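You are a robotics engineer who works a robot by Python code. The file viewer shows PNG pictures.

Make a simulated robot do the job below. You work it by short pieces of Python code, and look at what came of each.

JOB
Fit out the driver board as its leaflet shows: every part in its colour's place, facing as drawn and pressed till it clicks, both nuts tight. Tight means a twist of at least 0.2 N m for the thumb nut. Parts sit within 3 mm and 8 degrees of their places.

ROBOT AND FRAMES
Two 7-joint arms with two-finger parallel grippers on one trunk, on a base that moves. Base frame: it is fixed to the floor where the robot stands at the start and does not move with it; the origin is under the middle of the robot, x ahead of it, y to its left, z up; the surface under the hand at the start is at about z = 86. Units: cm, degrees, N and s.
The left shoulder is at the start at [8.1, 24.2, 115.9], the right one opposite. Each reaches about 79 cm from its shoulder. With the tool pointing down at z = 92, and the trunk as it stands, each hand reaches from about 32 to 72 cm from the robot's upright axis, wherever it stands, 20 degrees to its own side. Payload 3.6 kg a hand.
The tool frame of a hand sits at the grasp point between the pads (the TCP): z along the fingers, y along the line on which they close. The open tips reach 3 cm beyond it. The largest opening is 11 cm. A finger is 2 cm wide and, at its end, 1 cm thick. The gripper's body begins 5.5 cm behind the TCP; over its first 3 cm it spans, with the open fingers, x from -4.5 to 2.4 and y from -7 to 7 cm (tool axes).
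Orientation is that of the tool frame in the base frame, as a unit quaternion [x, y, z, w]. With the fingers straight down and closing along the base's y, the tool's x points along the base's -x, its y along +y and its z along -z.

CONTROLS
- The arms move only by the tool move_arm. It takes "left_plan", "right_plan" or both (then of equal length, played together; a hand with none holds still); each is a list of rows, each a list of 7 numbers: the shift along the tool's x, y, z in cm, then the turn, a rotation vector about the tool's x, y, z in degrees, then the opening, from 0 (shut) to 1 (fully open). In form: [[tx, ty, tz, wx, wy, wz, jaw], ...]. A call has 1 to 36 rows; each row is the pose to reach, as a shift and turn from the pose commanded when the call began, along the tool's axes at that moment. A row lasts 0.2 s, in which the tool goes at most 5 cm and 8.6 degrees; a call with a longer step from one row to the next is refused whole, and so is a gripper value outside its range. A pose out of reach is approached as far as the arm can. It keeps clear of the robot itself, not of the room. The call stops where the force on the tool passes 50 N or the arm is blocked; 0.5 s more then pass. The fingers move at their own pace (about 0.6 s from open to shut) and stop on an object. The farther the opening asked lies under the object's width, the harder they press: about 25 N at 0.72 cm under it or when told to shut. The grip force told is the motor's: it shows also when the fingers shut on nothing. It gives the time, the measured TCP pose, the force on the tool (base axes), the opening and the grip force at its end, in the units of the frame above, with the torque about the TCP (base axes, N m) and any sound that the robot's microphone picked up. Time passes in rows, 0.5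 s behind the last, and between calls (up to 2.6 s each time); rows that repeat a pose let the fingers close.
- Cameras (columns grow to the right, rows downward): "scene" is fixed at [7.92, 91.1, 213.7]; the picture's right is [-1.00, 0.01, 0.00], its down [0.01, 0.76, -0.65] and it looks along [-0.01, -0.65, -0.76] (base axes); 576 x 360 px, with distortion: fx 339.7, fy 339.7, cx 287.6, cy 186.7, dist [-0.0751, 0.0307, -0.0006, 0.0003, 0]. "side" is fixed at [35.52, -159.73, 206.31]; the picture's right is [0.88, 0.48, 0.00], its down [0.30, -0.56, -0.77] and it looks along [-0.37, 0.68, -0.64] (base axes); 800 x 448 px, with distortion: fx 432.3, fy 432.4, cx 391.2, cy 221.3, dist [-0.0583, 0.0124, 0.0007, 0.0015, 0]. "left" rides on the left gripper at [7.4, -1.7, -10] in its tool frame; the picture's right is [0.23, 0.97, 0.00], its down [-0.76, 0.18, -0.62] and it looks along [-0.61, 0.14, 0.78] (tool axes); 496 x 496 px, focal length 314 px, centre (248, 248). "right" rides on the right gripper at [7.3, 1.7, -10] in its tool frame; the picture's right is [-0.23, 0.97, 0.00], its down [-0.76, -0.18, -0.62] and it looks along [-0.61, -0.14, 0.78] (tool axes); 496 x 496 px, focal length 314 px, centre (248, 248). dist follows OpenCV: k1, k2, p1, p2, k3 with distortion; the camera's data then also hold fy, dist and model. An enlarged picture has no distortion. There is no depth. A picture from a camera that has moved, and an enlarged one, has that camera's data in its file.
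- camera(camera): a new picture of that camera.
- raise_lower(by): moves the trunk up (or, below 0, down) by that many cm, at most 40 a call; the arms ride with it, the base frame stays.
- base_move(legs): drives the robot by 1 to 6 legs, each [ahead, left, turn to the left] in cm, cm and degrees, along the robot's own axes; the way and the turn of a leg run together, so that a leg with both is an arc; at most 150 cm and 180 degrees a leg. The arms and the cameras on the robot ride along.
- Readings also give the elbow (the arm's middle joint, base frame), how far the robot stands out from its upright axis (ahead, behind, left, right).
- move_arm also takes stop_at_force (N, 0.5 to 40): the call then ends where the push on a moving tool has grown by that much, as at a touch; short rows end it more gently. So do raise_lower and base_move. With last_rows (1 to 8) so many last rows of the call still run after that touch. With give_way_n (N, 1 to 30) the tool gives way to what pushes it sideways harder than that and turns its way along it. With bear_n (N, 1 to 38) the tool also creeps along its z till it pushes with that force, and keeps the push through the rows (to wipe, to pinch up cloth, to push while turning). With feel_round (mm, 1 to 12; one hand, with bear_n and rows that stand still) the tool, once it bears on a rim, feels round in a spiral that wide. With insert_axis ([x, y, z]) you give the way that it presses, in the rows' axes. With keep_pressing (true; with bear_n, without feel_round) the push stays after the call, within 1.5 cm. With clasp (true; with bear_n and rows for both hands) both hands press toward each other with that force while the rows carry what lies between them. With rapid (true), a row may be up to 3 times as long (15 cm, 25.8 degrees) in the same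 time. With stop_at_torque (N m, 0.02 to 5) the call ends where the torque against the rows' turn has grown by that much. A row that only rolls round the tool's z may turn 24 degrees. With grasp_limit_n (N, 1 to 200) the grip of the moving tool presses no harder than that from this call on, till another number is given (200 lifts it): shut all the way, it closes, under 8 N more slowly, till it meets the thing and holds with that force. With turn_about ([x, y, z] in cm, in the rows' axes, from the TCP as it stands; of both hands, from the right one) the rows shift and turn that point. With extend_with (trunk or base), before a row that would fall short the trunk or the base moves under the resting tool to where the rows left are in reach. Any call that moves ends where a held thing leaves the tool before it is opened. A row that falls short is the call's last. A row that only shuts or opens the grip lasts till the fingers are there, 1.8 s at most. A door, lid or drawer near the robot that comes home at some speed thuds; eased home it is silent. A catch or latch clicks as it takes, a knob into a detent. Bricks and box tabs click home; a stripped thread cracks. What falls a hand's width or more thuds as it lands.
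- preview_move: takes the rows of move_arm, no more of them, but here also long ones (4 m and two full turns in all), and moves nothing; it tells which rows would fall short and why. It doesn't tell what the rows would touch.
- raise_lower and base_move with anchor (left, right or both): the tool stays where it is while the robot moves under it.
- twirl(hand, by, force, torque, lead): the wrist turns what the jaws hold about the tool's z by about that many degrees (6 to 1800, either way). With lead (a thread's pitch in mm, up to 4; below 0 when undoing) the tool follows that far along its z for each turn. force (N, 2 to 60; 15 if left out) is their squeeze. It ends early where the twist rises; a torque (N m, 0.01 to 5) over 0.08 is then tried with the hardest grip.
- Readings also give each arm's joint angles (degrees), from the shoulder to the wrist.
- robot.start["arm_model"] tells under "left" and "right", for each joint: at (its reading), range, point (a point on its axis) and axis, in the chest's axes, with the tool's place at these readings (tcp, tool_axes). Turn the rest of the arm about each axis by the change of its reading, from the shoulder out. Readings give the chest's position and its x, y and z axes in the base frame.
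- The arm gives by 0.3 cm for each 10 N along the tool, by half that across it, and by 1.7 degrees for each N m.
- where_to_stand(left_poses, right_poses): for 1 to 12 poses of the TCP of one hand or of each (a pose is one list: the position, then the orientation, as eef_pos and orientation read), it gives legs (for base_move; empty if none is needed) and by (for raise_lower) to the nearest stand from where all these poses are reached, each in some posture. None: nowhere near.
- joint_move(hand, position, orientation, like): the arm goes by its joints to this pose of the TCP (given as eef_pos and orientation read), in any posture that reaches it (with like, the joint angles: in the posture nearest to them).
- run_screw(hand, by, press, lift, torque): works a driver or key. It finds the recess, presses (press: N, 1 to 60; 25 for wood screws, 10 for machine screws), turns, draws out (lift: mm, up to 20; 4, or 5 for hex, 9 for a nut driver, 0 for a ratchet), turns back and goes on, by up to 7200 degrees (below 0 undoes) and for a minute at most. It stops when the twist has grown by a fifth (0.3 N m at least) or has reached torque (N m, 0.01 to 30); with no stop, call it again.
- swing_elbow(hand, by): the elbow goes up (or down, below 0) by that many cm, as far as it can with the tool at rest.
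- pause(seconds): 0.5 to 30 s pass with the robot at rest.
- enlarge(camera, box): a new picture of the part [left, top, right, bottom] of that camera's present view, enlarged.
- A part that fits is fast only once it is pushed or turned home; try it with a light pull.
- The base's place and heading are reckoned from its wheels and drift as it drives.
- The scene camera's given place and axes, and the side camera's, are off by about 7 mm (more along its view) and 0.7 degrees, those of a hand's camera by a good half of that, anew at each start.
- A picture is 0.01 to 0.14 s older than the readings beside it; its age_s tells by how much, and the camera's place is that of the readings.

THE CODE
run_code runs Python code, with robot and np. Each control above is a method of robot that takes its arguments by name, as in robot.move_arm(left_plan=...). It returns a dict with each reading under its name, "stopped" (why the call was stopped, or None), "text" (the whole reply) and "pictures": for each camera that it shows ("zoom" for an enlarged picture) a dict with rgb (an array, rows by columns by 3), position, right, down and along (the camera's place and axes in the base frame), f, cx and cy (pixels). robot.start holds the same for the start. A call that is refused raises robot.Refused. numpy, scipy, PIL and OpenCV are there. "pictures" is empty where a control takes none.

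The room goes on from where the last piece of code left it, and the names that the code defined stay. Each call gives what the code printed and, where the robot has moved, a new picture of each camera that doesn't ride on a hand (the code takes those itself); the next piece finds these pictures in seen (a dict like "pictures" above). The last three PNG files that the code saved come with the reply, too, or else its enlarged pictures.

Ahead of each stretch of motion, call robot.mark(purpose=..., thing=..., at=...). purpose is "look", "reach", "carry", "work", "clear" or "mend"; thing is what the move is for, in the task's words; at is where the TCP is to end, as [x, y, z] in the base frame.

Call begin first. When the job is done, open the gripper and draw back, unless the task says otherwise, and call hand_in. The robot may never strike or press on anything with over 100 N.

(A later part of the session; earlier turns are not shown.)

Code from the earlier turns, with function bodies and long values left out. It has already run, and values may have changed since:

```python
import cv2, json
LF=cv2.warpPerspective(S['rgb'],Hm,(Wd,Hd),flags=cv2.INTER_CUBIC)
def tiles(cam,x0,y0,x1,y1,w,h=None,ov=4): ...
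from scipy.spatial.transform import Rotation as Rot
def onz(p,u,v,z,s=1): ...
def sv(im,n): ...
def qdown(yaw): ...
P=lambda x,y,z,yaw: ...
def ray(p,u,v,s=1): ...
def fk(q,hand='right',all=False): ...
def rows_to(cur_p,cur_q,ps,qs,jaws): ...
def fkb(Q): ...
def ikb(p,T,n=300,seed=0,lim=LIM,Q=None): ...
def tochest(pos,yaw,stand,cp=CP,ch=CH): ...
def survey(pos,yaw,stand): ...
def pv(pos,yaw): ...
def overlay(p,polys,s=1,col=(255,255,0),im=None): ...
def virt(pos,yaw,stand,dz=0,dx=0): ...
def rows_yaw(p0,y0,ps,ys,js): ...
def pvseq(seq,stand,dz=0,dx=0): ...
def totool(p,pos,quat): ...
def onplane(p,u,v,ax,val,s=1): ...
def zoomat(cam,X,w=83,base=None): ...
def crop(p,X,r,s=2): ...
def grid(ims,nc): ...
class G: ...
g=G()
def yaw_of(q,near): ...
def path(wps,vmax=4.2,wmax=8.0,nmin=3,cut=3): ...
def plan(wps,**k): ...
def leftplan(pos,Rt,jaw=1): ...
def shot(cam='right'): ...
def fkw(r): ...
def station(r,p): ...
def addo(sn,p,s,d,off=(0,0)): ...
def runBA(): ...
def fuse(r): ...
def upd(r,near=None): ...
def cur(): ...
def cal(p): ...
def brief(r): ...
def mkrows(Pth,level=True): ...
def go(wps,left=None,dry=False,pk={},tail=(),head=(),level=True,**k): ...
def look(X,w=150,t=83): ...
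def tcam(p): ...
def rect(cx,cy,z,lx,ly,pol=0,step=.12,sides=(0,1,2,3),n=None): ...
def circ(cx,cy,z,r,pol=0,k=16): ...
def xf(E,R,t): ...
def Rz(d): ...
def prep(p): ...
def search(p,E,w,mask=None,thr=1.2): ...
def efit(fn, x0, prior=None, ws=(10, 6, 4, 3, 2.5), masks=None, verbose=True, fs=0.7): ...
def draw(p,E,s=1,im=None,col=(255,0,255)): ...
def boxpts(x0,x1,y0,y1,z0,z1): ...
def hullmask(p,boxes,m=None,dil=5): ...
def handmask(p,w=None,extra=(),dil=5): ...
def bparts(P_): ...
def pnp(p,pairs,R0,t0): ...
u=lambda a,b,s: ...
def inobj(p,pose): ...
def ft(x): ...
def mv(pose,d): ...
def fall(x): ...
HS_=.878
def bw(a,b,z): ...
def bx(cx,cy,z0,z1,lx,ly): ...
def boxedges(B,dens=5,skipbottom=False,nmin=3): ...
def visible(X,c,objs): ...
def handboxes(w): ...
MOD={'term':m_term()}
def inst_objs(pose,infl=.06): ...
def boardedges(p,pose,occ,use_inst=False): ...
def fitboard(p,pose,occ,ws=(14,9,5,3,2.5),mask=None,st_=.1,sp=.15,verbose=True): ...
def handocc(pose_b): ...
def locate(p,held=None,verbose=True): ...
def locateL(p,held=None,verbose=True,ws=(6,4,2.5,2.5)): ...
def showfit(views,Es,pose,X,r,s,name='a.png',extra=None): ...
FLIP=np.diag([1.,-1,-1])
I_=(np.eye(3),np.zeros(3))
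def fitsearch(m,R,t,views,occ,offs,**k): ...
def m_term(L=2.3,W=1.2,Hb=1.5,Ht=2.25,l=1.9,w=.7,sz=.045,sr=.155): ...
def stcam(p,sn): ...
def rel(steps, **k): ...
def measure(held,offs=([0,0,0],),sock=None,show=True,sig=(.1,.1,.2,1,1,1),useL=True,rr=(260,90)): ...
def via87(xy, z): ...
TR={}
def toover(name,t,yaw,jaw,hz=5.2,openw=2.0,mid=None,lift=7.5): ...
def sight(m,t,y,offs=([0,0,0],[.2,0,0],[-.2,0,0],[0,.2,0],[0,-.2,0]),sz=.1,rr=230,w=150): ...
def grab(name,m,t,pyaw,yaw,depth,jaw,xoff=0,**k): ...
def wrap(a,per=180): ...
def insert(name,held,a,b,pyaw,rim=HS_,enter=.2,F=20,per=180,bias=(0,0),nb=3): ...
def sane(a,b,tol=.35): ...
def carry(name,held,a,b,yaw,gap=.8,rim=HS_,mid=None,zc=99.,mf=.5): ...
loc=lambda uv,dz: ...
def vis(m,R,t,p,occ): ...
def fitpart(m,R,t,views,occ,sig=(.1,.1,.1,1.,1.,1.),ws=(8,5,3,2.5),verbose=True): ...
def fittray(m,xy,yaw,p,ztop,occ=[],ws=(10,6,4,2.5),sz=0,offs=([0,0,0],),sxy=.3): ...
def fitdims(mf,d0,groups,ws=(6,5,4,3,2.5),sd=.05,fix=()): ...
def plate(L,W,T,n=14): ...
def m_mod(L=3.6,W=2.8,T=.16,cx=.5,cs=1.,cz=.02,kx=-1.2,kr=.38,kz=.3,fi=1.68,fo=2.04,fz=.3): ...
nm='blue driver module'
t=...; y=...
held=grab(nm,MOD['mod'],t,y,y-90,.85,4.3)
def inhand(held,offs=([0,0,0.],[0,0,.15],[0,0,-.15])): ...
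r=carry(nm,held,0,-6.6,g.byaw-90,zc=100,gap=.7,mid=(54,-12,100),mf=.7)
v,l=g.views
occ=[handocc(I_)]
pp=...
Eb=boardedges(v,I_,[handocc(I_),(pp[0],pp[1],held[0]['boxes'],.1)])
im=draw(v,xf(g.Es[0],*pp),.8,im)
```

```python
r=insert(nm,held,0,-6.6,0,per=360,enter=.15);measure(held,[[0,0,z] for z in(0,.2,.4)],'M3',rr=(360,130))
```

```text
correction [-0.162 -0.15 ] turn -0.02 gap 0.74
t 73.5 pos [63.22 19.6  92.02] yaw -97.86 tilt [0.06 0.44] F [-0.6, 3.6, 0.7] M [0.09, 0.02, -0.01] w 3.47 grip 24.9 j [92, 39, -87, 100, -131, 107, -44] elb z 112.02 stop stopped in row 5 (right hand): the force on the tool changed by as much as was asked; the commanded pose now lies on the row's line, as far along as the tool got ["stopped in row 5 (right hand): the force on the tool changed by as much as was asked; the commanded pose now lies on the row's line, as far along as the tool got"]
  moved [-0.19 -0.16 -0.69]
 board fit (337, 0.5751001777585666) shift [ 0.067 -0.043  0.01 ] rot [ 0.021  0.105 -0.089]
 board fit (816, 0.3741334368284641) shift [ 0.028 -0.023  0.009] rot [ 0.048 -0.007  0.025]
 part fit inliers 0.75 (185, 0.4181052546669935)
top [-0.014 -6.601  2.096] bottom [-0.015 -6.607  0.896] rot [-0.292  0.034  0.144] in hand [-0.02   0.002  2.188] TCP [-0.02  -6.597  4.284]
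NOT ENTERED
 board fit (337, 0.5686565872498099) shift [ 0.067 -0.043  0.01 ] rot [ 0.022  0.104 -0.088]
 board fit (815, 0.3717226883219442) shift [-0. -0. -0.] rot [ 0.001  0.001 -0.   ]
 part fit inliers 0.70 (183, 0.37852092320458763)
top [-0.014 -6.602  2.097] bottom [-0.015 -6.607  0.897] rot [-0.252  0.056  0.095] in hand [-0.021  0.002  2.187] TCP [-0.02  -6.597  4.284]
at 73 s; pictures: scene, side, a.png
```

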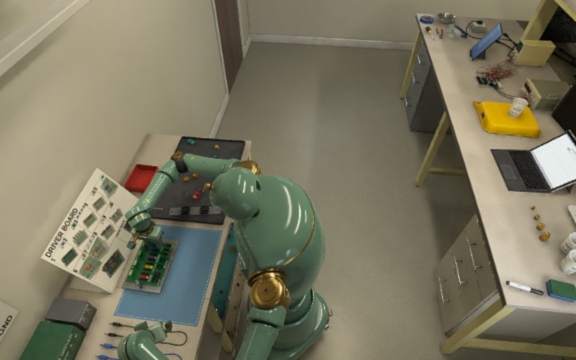

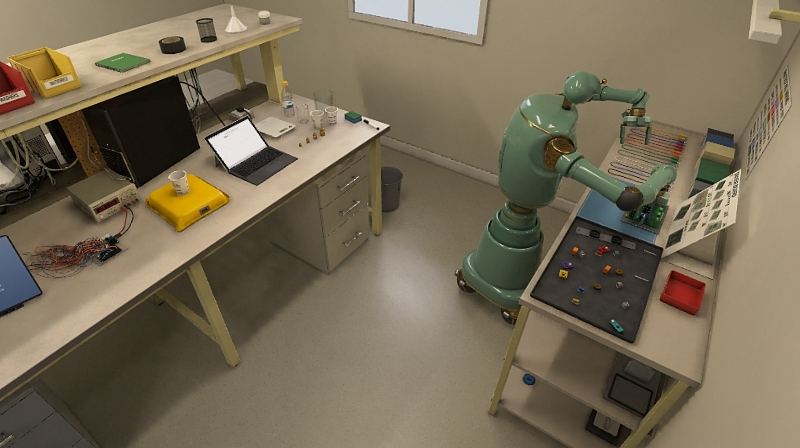

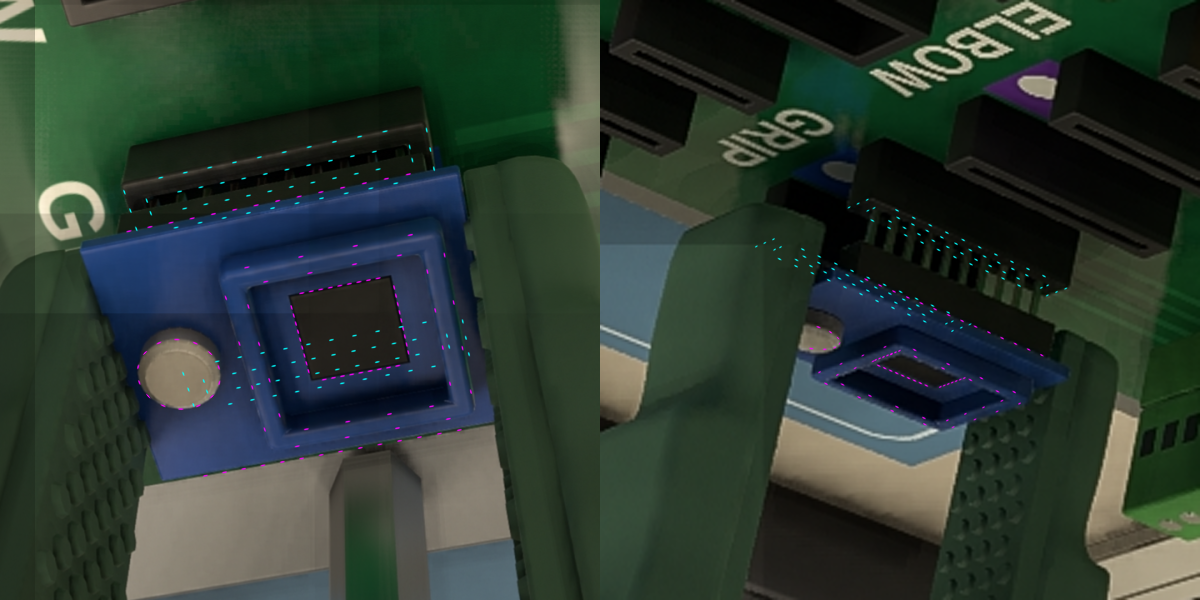

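```python
r=rel([(0,0,0,0,0)]*3,bear_n=20);measure(held,[[0,0,z] for z in(0,.2,.4)],'M3',rr=(360,130))
```

```text
t 74.4 pos [63.2  19.58 91.5 ] yaw -97.74 tilt [0.33 0.72] F [0.9, 4.1, 11.0] M [0.1, 0.04, 0.06] w 3.47 grip 24.9 j [91, 39, -87, 100, -131, 106, -43] elb z 111.7 stop None ['heard: snap']
  moved [-0.01 -0.03 -0.52]
 board fit (330, 0.6333105710268649) shift [ 0.056 -0.054 -0.077] rot [0.104 0.18  0.001]
 board fit (790, 0.38867207193382436) shift [ 0.037 -0.023 -0.016] rot [-0.012  0.027 -0.036]
 part fit inliers 0.76 (179, 0.3239707957990504)
top [-0.013 -6.602  1.659] bottom [-0.008 -6.584  0.459] rot [ 0.836 -0.232  0.087] in hand [-0.017  0.002  2.194] TCP [-0.032 -6.611  3.853]
at 74 s; pictures: scene, side, a.png
```

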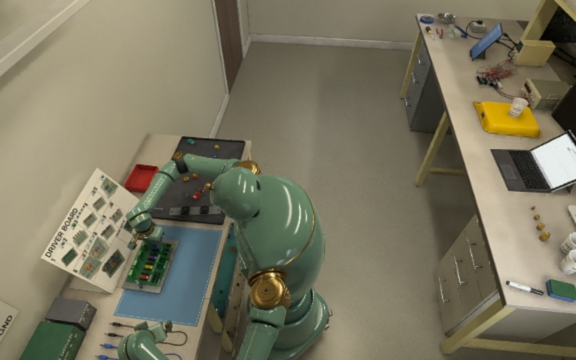

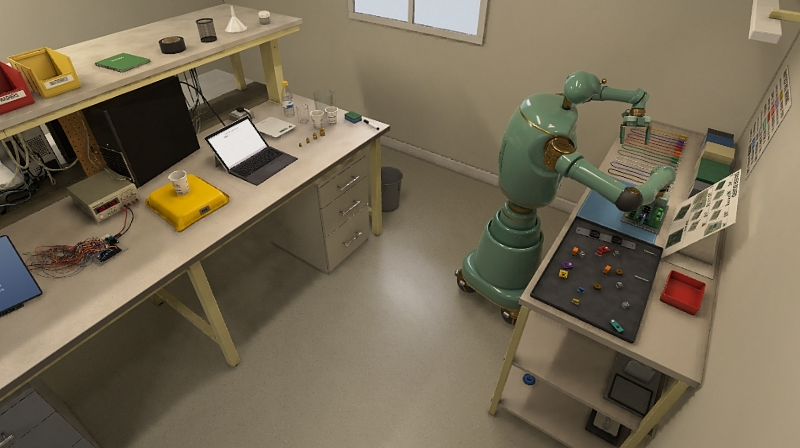

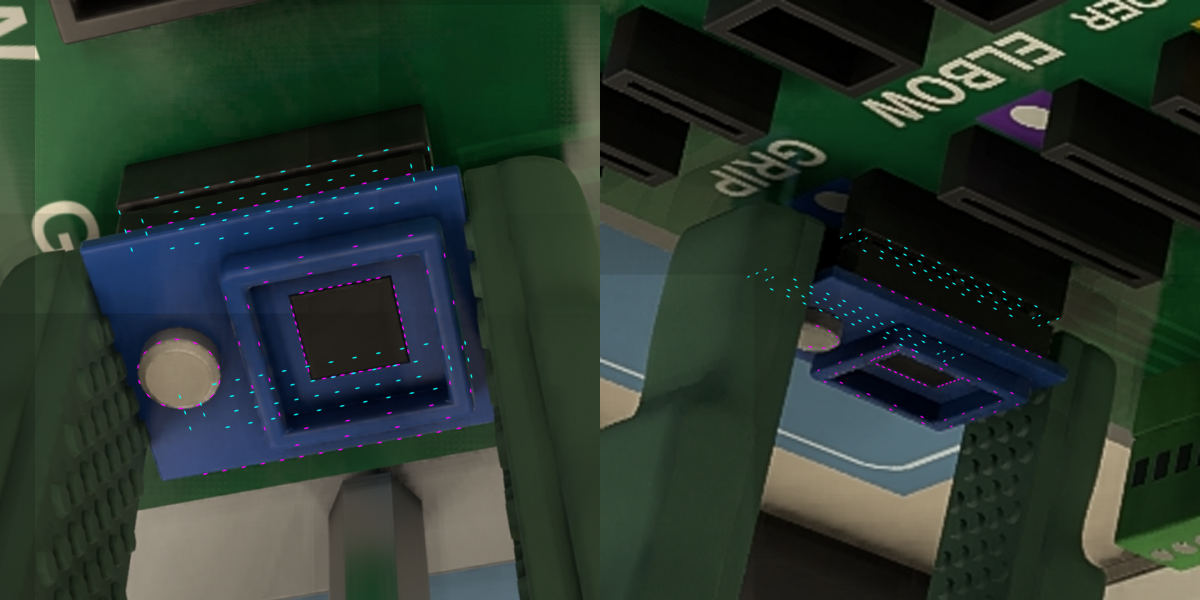

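```python
MOD['mod']['h']=1.3
g.inst.append((MOD['mod'],Rz(0),np.array([0,-6.6,1.65])))
t,y=TR['purple'];t=t+g.off
r=toover((nm,'purple driver module'),t,y-450,4.6,hz=5.9,openw=4.3,mid=(54,-8,100));nm='purple driver module'
if r: t,y=sight(MOD['mod'],t,y,rr=330,sz=.05)
Lq=tiles('left',135,175,218,258,83);sv(cv2.resize((255*(Lq['rgb'][::-1,::-1]/255.)**.6).astype(np.uint8),None,fx=2,fy=2,interpolation=cv2.INTER_CUBIC),'a.png')
```

```text
t 80.7 pos [ 39.07 -25.09  93.33] yaw -236.04 tilt [-0.16 -0.74] F [-0.8, 0.0, -0.6] M [0.0, -0.01, -0.01] w 4.6 grip 0.0 j [103, 131, -98, 124, -128, 105, 28] elb z 114.24 stop None []
 part fit inliers 0.90 (138, 0.19019381868667912)
seen at [ 39.295 -25.144  87.484] yaw 214.26 diff [ 0.025 -0.046 -0.036]
at 81 s; pictures: scene, side, b.png, a.png
```

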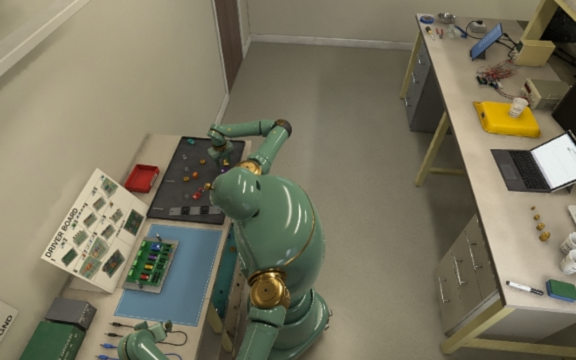

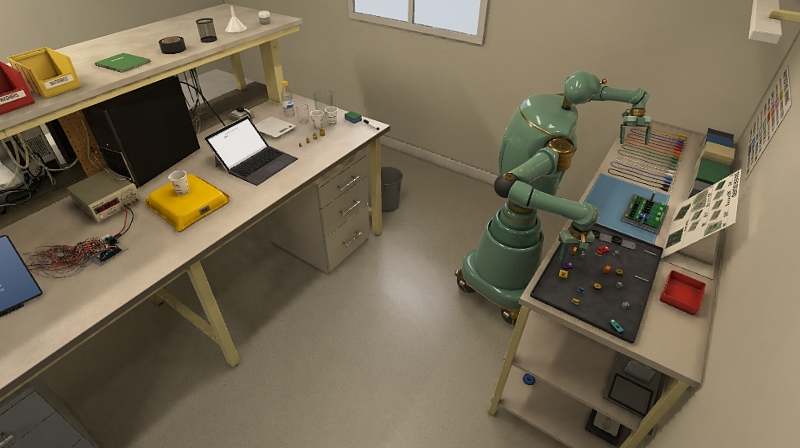

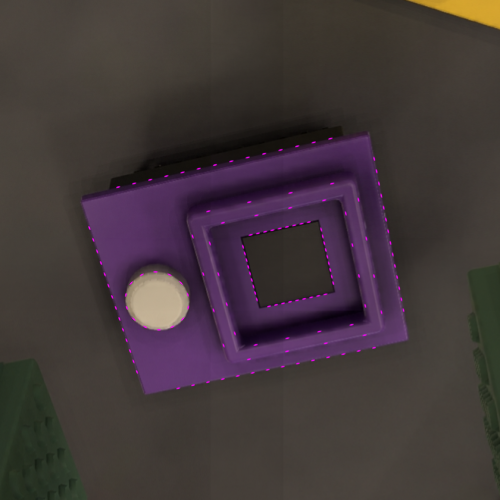

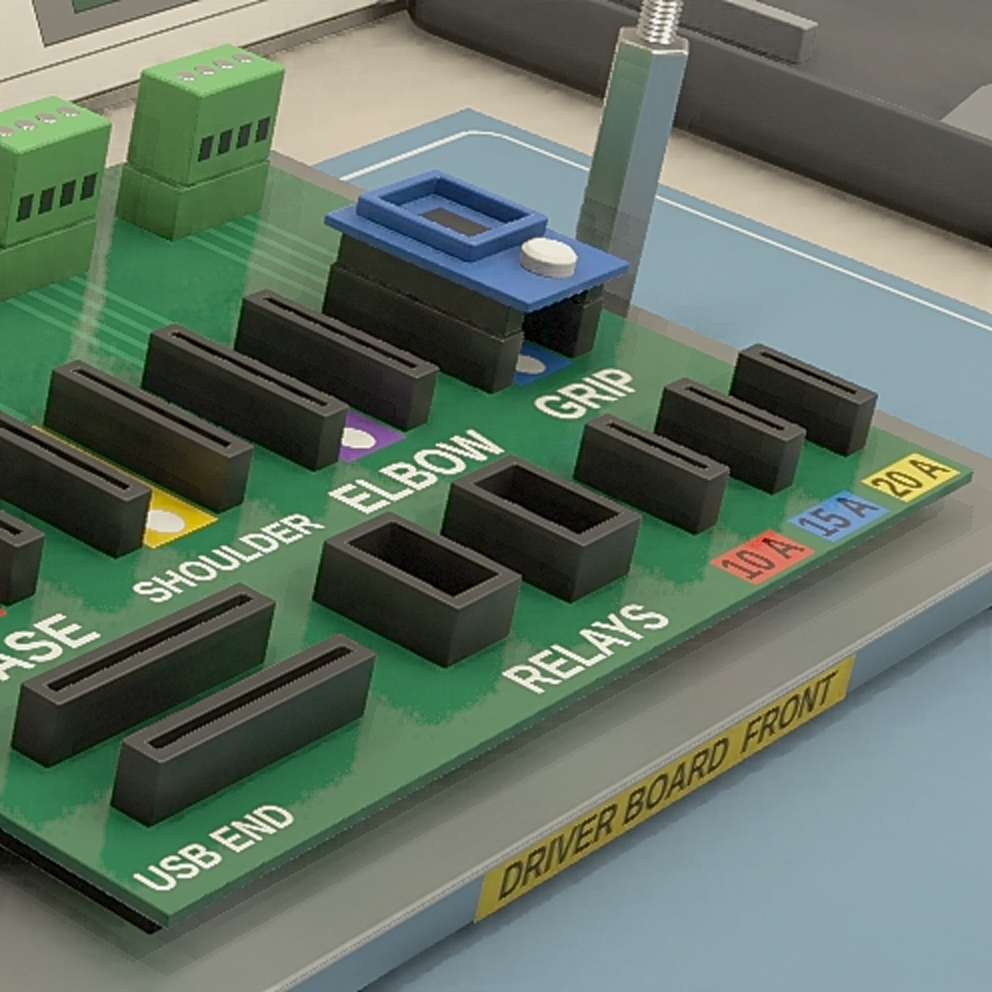

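```python
def mkrows(Pth,level=True):
    R0=Rot.from_matrix(g.R);Rv=Rot.from_quat(qdown(g.yaw));out=[]
    tilt=np.degrees((R0.inv()*Rv).as_rotvec());lv=level and np.linalg.norm(tilt)>.4 and abs(Pth[-1][3]-g.yaw)<170
    Ru=R0 if lv else Rv
    for k,w in enumerate(Pth):
        rv=np.array([0,0,-(w[3]-g.yaw)])
        if lv: rv=np.degrees((Rot.from_rotvec(np.radians(tilt)*min(1,(k+1)/3))*Rot.from_rotvec(np.radians(rv))).as_rotvec())
        out.append(list(map(float,np.r_[Ru.inv().apply(w[:3]-g.p),rv,np.clip(w[4],0,1)])))
    return out
def toover(name,t,yaw,jaw,hz=5.9,openw=2.0,mid=None,mf=.45,zc=99.5):
    p=g.p.copy();tgt=np.r_[t[:2],t[2]+hz]
    robot.mark(purpose='clear',thing=name[0],at=list(map(float,p)))
    if openw: r=robot.move_arm(right_plan=[[0,0,0,0,0,0,openw/11]]);g.jaw=openw/11;upd(r);p=g.p.copy()
    robot.mark(purpose='reach',thing=name[1],at=list(map(float,tgt)))
    zc=max(zc,p[2]+4)
    w=[((p[0],p[1],zc),g.yaw,g.jaw)]+[(m_,g.yaw+(yaw-g.yaw)*mf,jaw/11) for m_ in([mid] if mid is not None else [])]+[((tgt[0],tgt[1],max(97.5,tgt[2]+2)),yaw,jaw/11),(tgt,yaw,jaw/11)]
    return go(w,level=False)
def insert(name,held,a,b,pyaw,rim=HS_,enter=.15,F=20,per=180,bias=(0,0),nb=3,rr=(360,130),sock=None):
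    c=np.array([a,b])-(.65*g.bot[:2]+.35*g.pp[1][:2])+bias;dy=wrap(pyaw-g.eul[2],per);dz=g.bot[2]-rim
    o=(g.pp[1]-g.Tb[1]);c=c-((Rz(dy)@o)-o)[:2]
    print('correction',c,'turn %.2f'%dy,'gap %.2f'%dz)
    robot.mark(purpose='work',thing=name,at=list(map(float,g.p+g.B[0]@np.r_[c,-dz-rim])))
    zs=[min(.15,dz*.25),dz*.6,dz-.08 if dz>.3 else dz*.8,dz+enter*.5,dz+enter]
    r=rel([(*c,-z,dy,0) for z in zs],stop_at_force=6)
    if r['stopped'] or r['right_ft_force'][2]>4:
        measure(held,[[0,0,z] for z in(0,.2)],sock,rr=rr)
        if g.bot[2]>rim-.04: print('NOT ENTERED');return None
    r=rel([(0,0,0,0,0)]*nb,bear_n=F);measure(held,[[0,0,z] for z in(0,.2,.4)],sock,rr=rr);return r
held=grab(nm,MOD['mod'],t,y,y-450,.8,4.3);inhand(held)
r=carry(nm,held,0,-2.2,g.byaw-90,zc=100,gap=.6,mid=(54,-8,100),mf=.55)
if r:
    measure(held,[[0,0,z] for z in(0,-.2,-.4,.2)],'M2',rr=(360,130))
    if sane(0,-2.2): r=insert(nm,held,0,-2.2,0,per=360,sock='M2')
```

```text
t 82.7 pos [ 39.26 -25.06  89.74] yaw -235.68 tilt [-0.17  0.14] F [-0.7, -0.6, 0.8] M [-0.01, -0.03, 0.01] w 3.48 grip 24.9 j [106, 130, -105, 122, -129, 99, 29] elb z 113.17 stop None []
 part fit inliers 0.83 (107, 0.2006252338659653)
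in hand [ 0.028 -0.     2.146] [  0.242  -0.416 -89.91 ]
t 87.5 pos [63.82 23.87 92.76] yaw -98.22 tilt [0.04 0.35] F [0.2, 0.1, -0.1] M [0.02, 0.02, -0.01] w 3.48 grip 25.0 j [94, 31, -88, 93, -130, 108, -42] elb z 112.57 stop None []
 board fit (390, 0.5320319106195393) shift [ 0.038 -0.121 -0.104] rot [ 0.107 -0.053 -0.276]
 board fit (775, 0.38005762770934176) shift [-0.065  0.029  0.007] rot [-0.044 -0.029 -0.002]
 part fit inliers 0.74 (187, 0.3179579162392926)
top [ 0.023 -2.155  3.005] bottom [ 0.025 -2.145  1.705] rot [ 0.431 -0.063 -0.08 ] in hand [0.036 0.002 2.132] TCP [ 0.023 -2.199  5.136]
correction [-0.024 -0.052] turn 0.08 gap 0.83
t 88.8 pos [63.81 23.88 92.  ] yaw -98.16 tilt [-0.05  0.48] F [-0.4, 2.0, 4.1] M [0.04, 0.0, 0.0] w 3.48 grip 24.3 j [93, 31, -88, 93, -130, 106, -42] elb z 112.29 stop None []
  moved [-0.01  0.01 -0.76]
 board fit (357, 0.5240932415801581) shift [ 0.036 -0.061 -0.01 ] rot [-0.013 -0.075 -0.132]
 board fit (728, 0.4089184609095684) shift [ 0.018 -0.001 -0.003] rot [0.033 0.016 0.025]
 part fit inliers 0.74 (187, 0.2921953543341105)
top [ 0.014 -2.202  2.144] bottom [ 0.013 -2.186  0.844] rot [ 0.698  0.035 -0.127] in hand [0.036 0.002 2.13 ] TCP [ 0.019 -2.256  4.274]
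NOT ENTERED
at 89 s; pictures: scene, side, b.png, a.png
```

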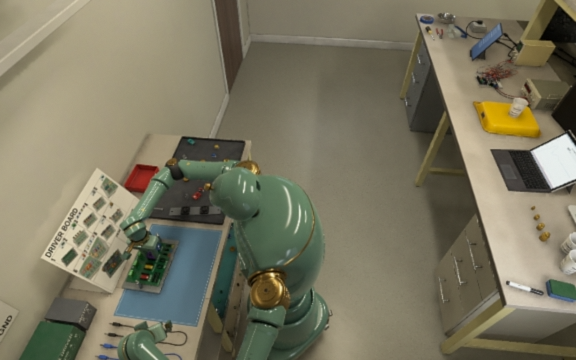

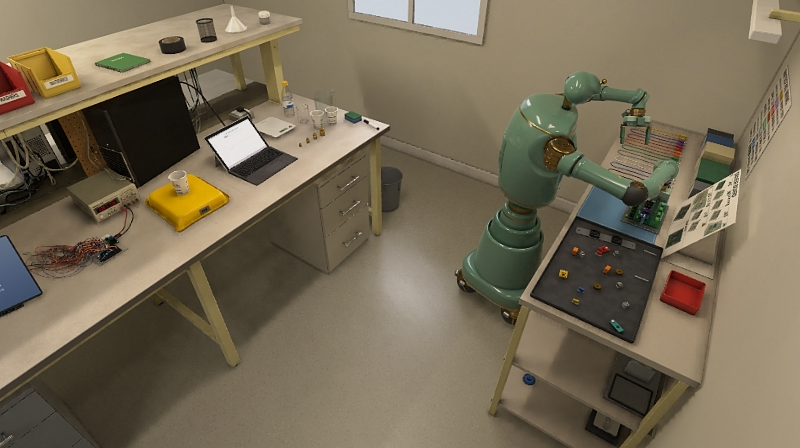

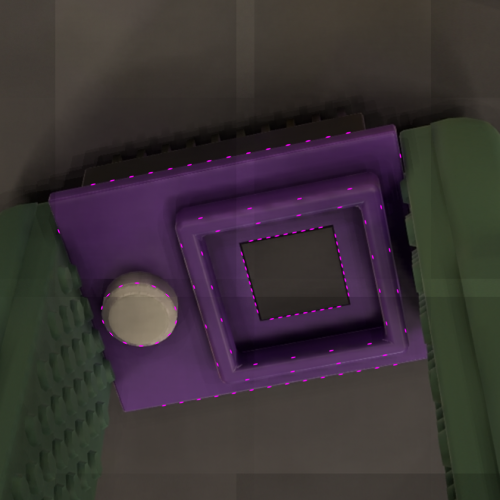

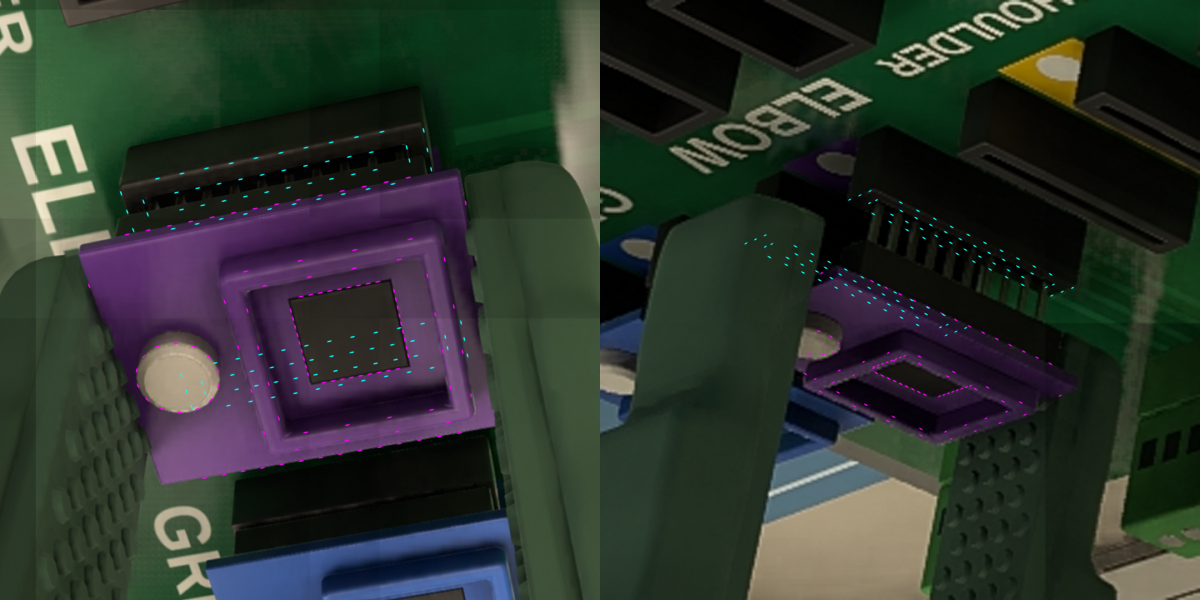

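```python
r=rel([(0,0,0,0,0)]*3,bear_n=20);measure(held,[[0,0,z] for z in(0,.2,.4)],'M2',rr=(360,130),show=False)
def insert(name,held,a,b,pyaw,rim=HS_,enter=.1,F=20,per=180,bias=(0,0),nb=3,rr=(360,130),sock=None):
    c=np.array([a,b])-(.65*g.bot[:2]+.35*g.pp[1][:2])+bias;dy=wrap(pyaw-g.eul[2],per);dz=g.bot[2]-rim
    o=(g.pp[1]-g.Tb[1]);c=c-((Rz(dy)@o)-o)[:2]
    print('correction',c,'turn %.2f'%dy,'gap %.2f'%dz)
    robot.mark(purpose='work',thing=name,at=list(map(float,g.p+g.B[0]@np.r_[c,-dz-rim*.7])))
    zs=[min(.15,dz*.25),dz*.6,dz-.08 if dz>.3 else dz*.8,dz+enter*.5,dz+enter]
    r=rel([(*c,-z,dy,0) for z in zs],stop_at_force=6)
    measure(held,[[0,0,z] for z in(0,.2)],sock,rr=rr)
    if g.bot[2]>rim-.08 and abs(.5*(g.bot[:2]+g.pp[1][:2])-[a,b]).max()>.045: print('NOT ENTERED');return None
    r=rel([(0,0,0,0,0)]*nb,bear_n=F);measure(held,[[0,0,z] for z in(0,.2,.4)],sock,rr=rr);return r
if 'snap' in r['text']:
    g.inst.append((MOD['mod'],Rz(0),np.array([0,-2.2,1.65])))
    t,y=TR['yellow'];t=t+g.off
    r=toover((nm,'yellow driver module'),t,y-450,4.6,openw=4.3,mid=(54,-8,100));nm='yellow driver module'
    if r: t,y=sight(MOD['mod'],t,y,rr=330,sz=.05)
```

```text
t 89.7 pos [63.79 23.9  91.45] yaw -98.11 tilt [0.04 0.49] F [-0.1, 0.9, 12.7] M [-0.05, 0.07, -0.04] w 3.48 grip 25.1 j [92, 31, -88, 93, -130, 106, -41] elb z 112.12 stop None ['heard: snap']
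  moved [-0.02  0.01 -0.55]
 board fit (335, 0.5969399104254507) shift [ 0.011 -0.049 -0.089] rot [-0.211  0.108 -0.09 ]
 board fit (700, 0.4136648750482635) shift [ 0.07   0.017 -0.022] rot [-0.031  0.025 -0.   ]
 part fit inliers 0.74 (187, 0.3299633136841566)
top [ 0.016 -2.198  1.669] bottom [ 0.02  -2.175  0.37 ] rot [ 1.001 -0.193 -0.133] in hand [0.04  0.003 2.126] TCP [ 0.011 -2.265  3.795]
t 94.9 pos [ 39.11 -30.81  92.8 ] yaw -174.77 tilt [-0.08 -0.04] F [0.3, 0.8, -0.1] M [-0.03, -0.01, -0.02] w 4.55 grip 0.0 j [103, 130, -97, 111, -126, 104, -44] elb z 114.21 stop None []
 part fit inliers 0.89 (138, 0.21285986581652833)
seen at [ 38.948 -30.649  87.662] yaw 274.68 diff [ 0.012 -0.011  0.142]
at 95 s; pictures: scene, side, b.png
```

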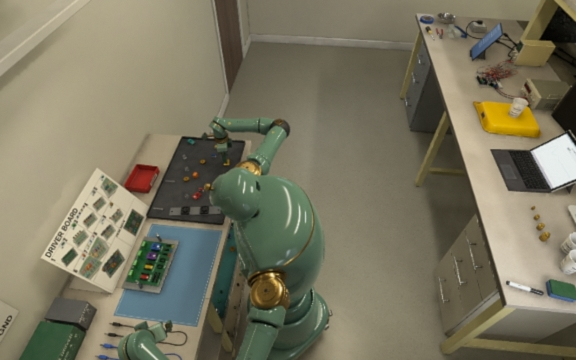

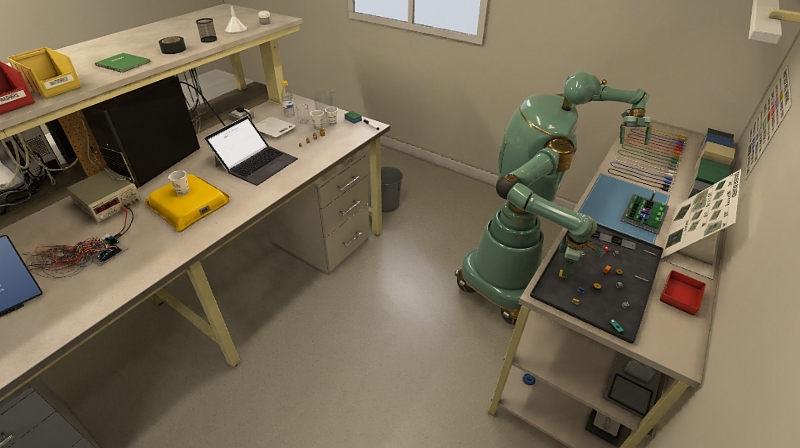

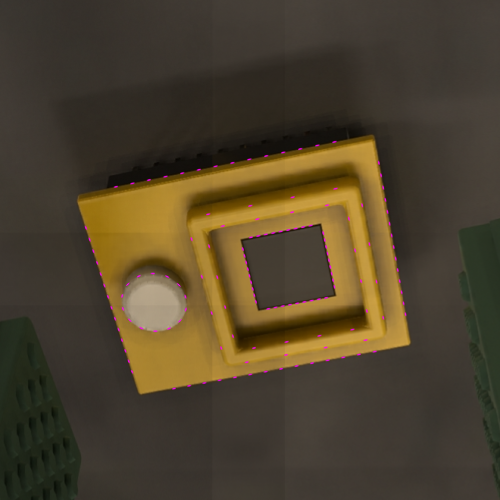

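```python
held=grab(nm,MOD['mod'],t,y,y-450,.85,4.3);inhand(held)
r=carry(nm,held,0,2.2,g.byaw-90,zc=100,gap=.6,mid=(54,-8,100),mf=.55)
if r:
    measure(held,[[0,0,z] for z in(0,-.2,-.4,.2)],'M1',rr=(360,130))
    if sane(0,2.2): r=insert(nm,held,0,2.2,0,per=360,sock='M1')
import os;os.remove('b.png')
```

```text
t 96.6 pos [ 38.93 -30.58  89.74] yaw -175.70 tilt [-0.05  0.09] F [-0.8, -0.1, -0.4] M [0.03, 0.03, 0.01] w 3.47 grip 25.3 j [105, 130, -104, 110, -126, 98, -41] elb z 113.42 stop None []
 part fit inliers 0.88 (107, 0.2264083013475978)
in hand [-0.034 -0.001  2.169] [  0.234   0.098 -89.73 ]
t 101.2 pos [64.25 28.41 92.78] yaw -97.83 tilt [-0.2   0.02] F [0.4, 1.6, 0.9] M [-0.01, -0.01, 0.04] w 3.47 grip 24.7 j [94, 23, -88, 86, -129, 108, -42] elb z 112.99 stop None []
 board fit (379, 0.4974477785303607) shift [-0.039 -0.064 -0.109] rot [ 0.126  0.063 -0.098]
 board fit (665, 0.399107707682874) shift [-0.096  0.01   0.035] rot [ 0.008 -0.063  0.003]
 part fit inliers 0.79 (184, 0.25716584337712933)
top [-0.115  2.291  3.034] bottom [-0.119  2.293  1.734] rot [0.085 0.168 0.478] in hand [-0.013  0.004  2.131] TCP [-0.114  2.309  5.165]
correction [ 0.118 -0.093] turn -0.48 gap 0.86
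t 102.5 pos [64.4  28.34 91.93] yaw -98.32 tilt [-0.3   0.09] F [-0.3, 0.9, 2.6] M [-0.02, 0.03, 0.01] w 3.47 grip 25.1 j [93, 23, -89, 85, -130, 107, -41] elb z 112.33 stop None []
  moved [ 0.16 -0.04 -0.85]
 board fit (341, 0.5097751713881769) shift [ 0.022 -0.037 -0.085] rot [ 0.15   0.143 -0.03 ]
 board fit (633, 0.408806396799162) shift [0.008 0.017 0.012] rot [0.027 0.004 0.022]
 part fit inliers 0.80 (187, 0.28921188933887676)
top [-0.023  2.212  2.158] bottom [-0.028  2.215  0.858] rot [ 0.128  0.236 -0.141] in hand [-0.015  0.003  2.135] TCP [-0.02   2.23   4.292]
t 103.4 pos [64.42 28.32 91.43] yaw -98.44 tilt [-0.1   0.07] F [1.5, -2.4, 12.2] M [-0.11, -0.02, 0.02] w 3.47 grip 25.1 j [93, 22, -89, 85, -130, 106, -41] elb z 112.11 stop None ['heard: snap']
  moved [ 0.02 -0.02 -0.5 ]
 board fit (320, 0.5036308295271179) shift [ 0.022 -0.053 -0.056] rot [ 0.179  0.026 -0.133]
 board fit (593, 0.404199487111923) shift [ 0.057  0.035 -0.008] rot [-0.017 -0.003  0.016]
 part fit inliers 0.76 (187, 0.2993435077998728)
top [0.012 2.213 1.634] bottom [0.004 2.217 0.334] rot [ 0.161  0.361 -0.28 ] in hand [-0.013  0.005  2.132] TCP [0.01  2.231 3.765]
at 103 s; pictures: scene, side, a.png
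```

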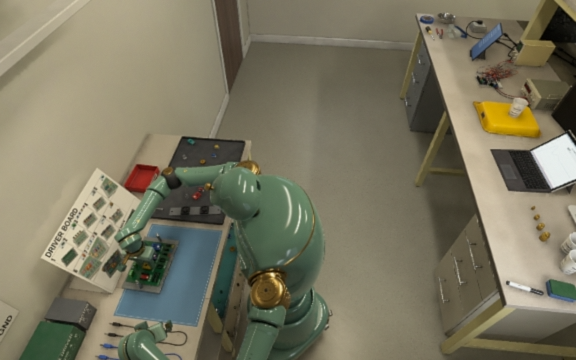

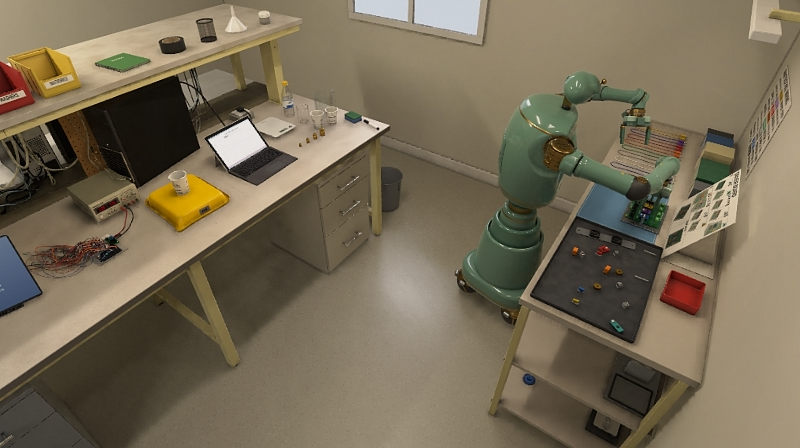

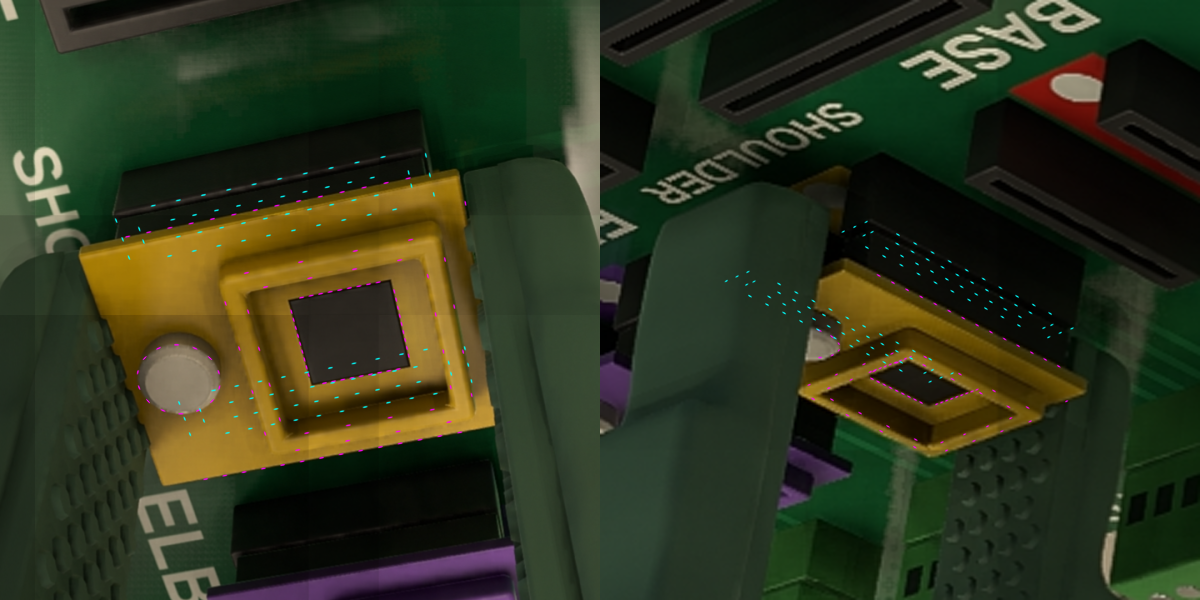

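```python
g.inst.append((MOD['mod'],Rz(0),np.array([0,2.2,1.65])))
t,y=TR['red'];t=t+g.off
r=toover((nm,'red driver module'),t+Rz(y-450)@[.4,0,0],y-450,4.3,openw=4.3,hz=6.2);nm='red driver module'
t,y=sight(MOD['mod'],t,y,rr=330,sz=.05,w=230)
def footprint(p,t,yaw,w,xoff,depth,zs,s=.8,name='b.png'):
    R=Rz(yaw);c=t+R@[xoff,0,0];pl=[]
    for sg in(1,-1):
        for z in zs:
            pl.append([np.r_[(c+R@[x,sg*yy,0])[:2],z] for x,yy in((-1,w/2),(1,w/2),(1,w/2+1.15),(-1,w/2+1.15),(-1,w/2))])
    sv(overlay(p,pl,s),name)
footprint(g.V,t,y-450,4.05,.4,.8,(86.85,),.7)
```

```text
t 109.1 pos [50.38 -8.66 93.15] yaw -218.52 tilt [0.2  0.28] F [-0.2, -0.4, 0.8] M [0.0, -0.01, 0.0] w 4.31 grip 0.1 j [78, 99, -77, 130, -123, 97, 54] elb z 117.0 stop None []
 part fit inliers 0.92 (137, 0.14586906043009773)
seen at [50.734 -8.792 87.56 ] yaw 231.37 diff [-0.059 -0.023  0.04 ]
at 109 s; pictures: scene, side, b.png
```

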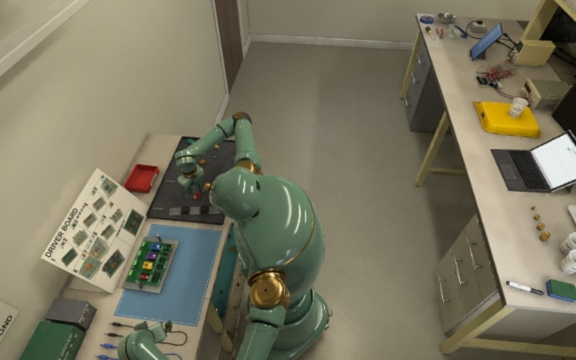

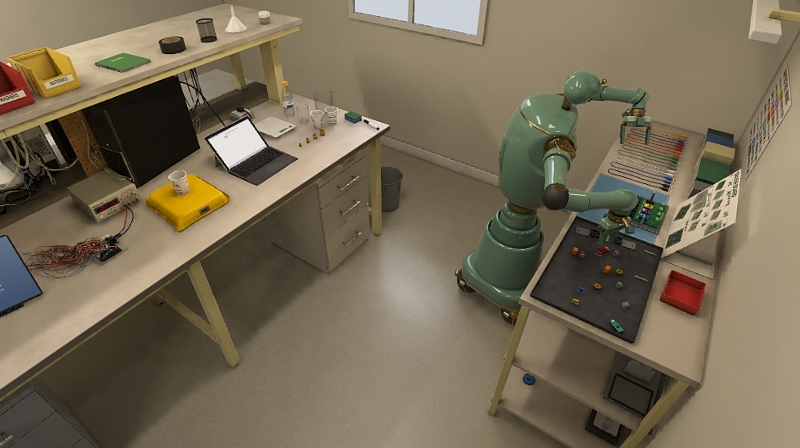

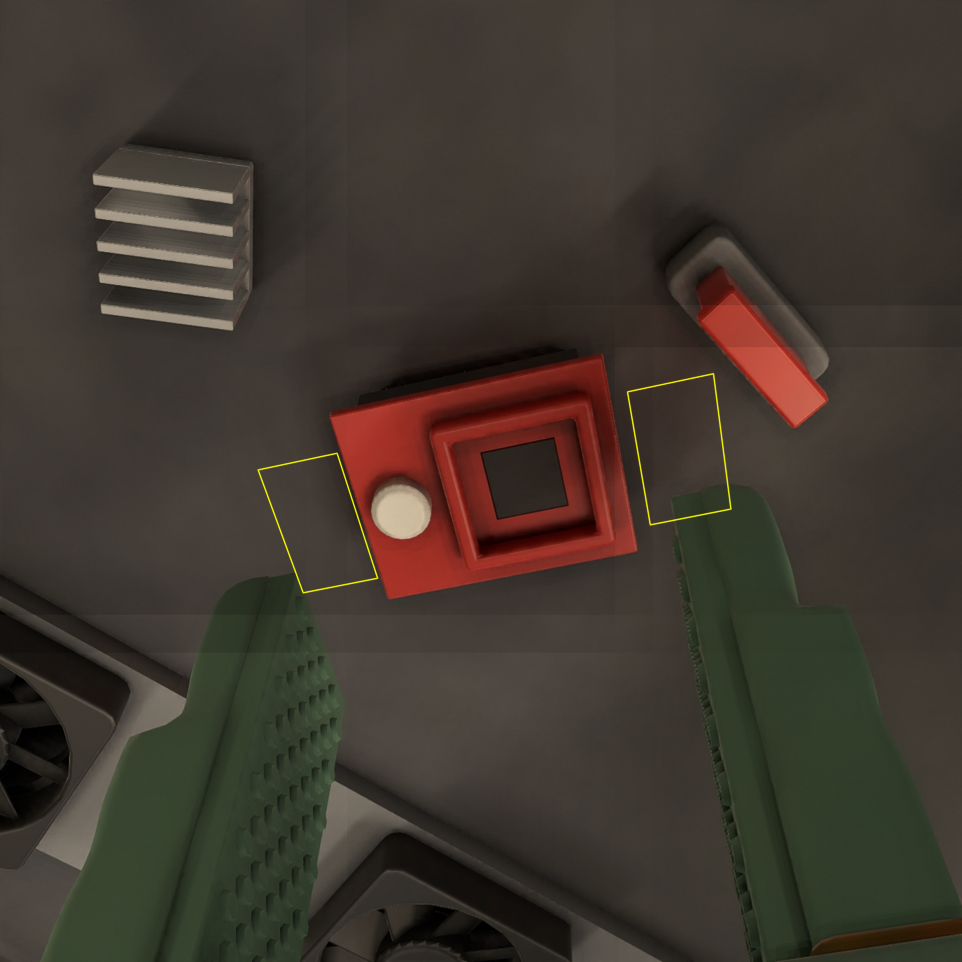

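```python
Vred=g.V
held=grab(nm,MOD['mod'],t,y,y-450,.8,4.1,xoff=.38);inhand(held)
r=carry(nm,held,0,6.6,g.byaw-90,zc=100,gap=.6)
if r:
    measure(held,[[0,0,z] for z in(0,-.2,-.4,.2)],'M0',rr=(360,130))
    if sane(0,6.6): r=insert(nm,held,0,6.6,0,per=360,sock='M0')
os.remove('b.png')
```

```text
t 110.9 pos [50.39 -8.46 89.76] yaw -218.58 tilt [0.02 0.28] F [-0.6, -0.6, -0.2] M [-0.04, 0.02, 0.03] w 3.48 grip 24.7 j [75, 97, -81, 129, -124, 90, 58] elb z 116.18 stop None []
 part fit inliers 0.85 (112, 0.18653865005519593)
in hand [0.478 0.001 2.158] [  0.313  -0.366 -90.041]
t 115.3 pos [65.23 32.15 92.69] yaw -98.15 tilt [0.26 0.26] F [-0.2, -0.7, -0.3] M [0.01, 0.01, 0.0] w 3.48 grip 24.9 j [95, 16, -90, 77, -128, 106, -42] elb z 113.26 stop None []
 board fit (220, 0.36435278263764903) shift [ 0.02  -0.031 -0.069] rot [ 0.019 -0.011 -0.062]
 board fit (587, 0.41452822073366763) shift [-0.082  0.011  0.013] rot [ 0.022 -0.02   0.019]
 part fit inliers 0.62 (198, 0.4084649282459546)
top [0.317 6.638 2.949] bottom [0.33  6.663 1.649] rot [ 1.087 -0.571 -0.252] in hand [0.521 0.015 2.08 ] TCP [0.292 6.107 5.026]
correction [-0.323 -0.054] turn 0.25 gap 0.77
t 116.7 pos [64.94 32.15 92.03] yaw -97.85 tilt [0.14 0.41] F [-1.1, 0.9, 2.8] M [0.03, 0.04, 0.01] w 3.48 grip 25.5 j [94, 16, -90, 78, -128, 105, -42] elb z 112.84 stop None []
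  moved [-0.29 -0.04 -0.65]
 board fit (186, 0.25400738885134194) shift [ 0.059 -0.06   0.012] rot [ 0.071  0.064 -0.094]
 board fit (554, 0.4091786629378034) shift [ 0.017 -0.025  0.007] rot [ 0.021  0.    -0.003]
 part fit inliers 0.74 (200, 0.33381936727124994)
top [-0.035  6.589  2.15 ] bottom [-0.028  6.603  0.85 ] rot [ 0.624 -0.291 -0.026] in hand [0.484 0.002 2.146] TCP [-0.042  6.091  4.293]
t 117.7 pos [64.86 32.22 91.45] yaw -97.87 tilt [0.1  0.31] F [1.5, 1.1, 9.4] M [0.08, -0.02, -0.03] w 3.48 grip 24.9 j [94, 16, -90, 77, -128, 105, -41] elb z 112.44 stop None ['heard: snap']
  moved [-0.09  0.06 -0.59]
 board fit (167, 0.2649610617224475) shift [-0.029  0.008 -0.055] rot [ 0.038  0.065 -0.098]
 board fit (524, 0.4223354356163195) shift [0.016 0.035 0.035] rot [0.015 0.005 0.005]
 part fit inliers 0.74 (199, 0.3268137064153085)
top [-0.03   6.591  1.632] bottom [-0.025  6.605  0.332] rot [ 0.624 -0.244 -0.046] in hand [0.485 0.003 2.146] TCP [-0.037  6.095  3.775]
at 118 s; pictures: scene, side, a.png
```

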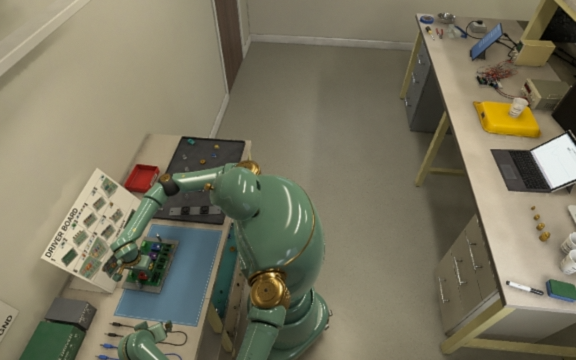

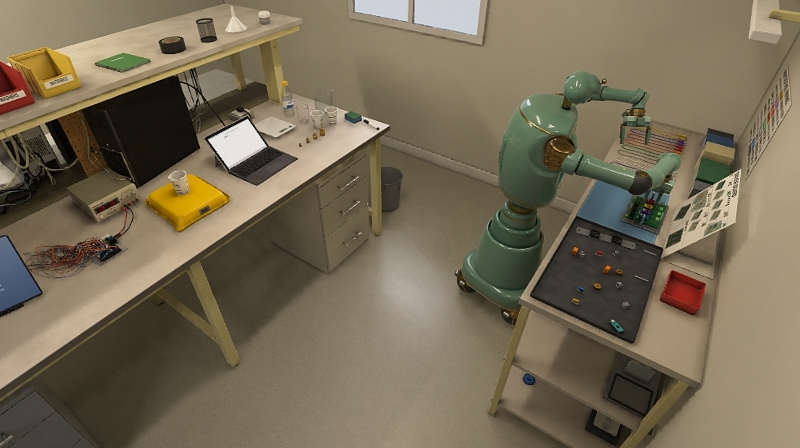

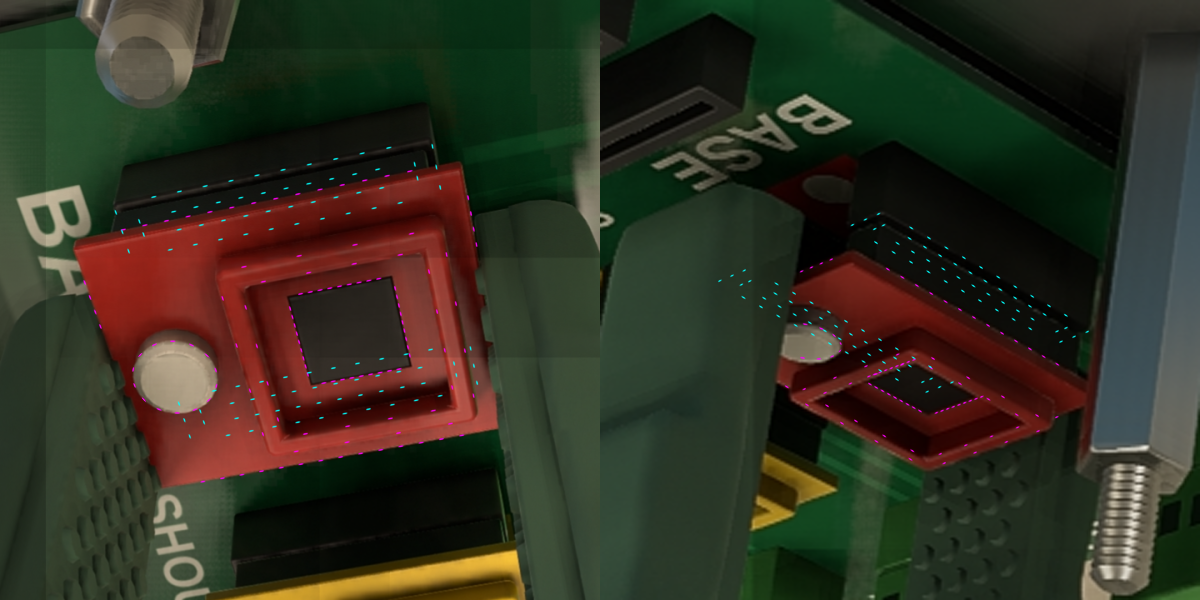

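```python
g.inst.append((MOD['mod'],Rz(0),np.array([0,6.6,1.65])))
Lq=tiles('left',240,232,340,315,83);sv(cv2.resize(Lq['rgb'][::-1,::-1],None,fx=2,fy=2,interpolation=cv2.INTER_CUBIC),'a.png')
sv(np.hstack([cv2.resize(LF[125:500,1050:1770],None,fx=1.3,fy=1.3,interpolation=cv2.INTER_CUBIC)[:480],cv2.resize(LF[495:870,35:710],None,fx=1.3,fy=1.3,interpolation=cv2.INTER_CUBIC)[:480]]),'b.png')
```

```text
at 118 s; pictures: a.png, b.png
```

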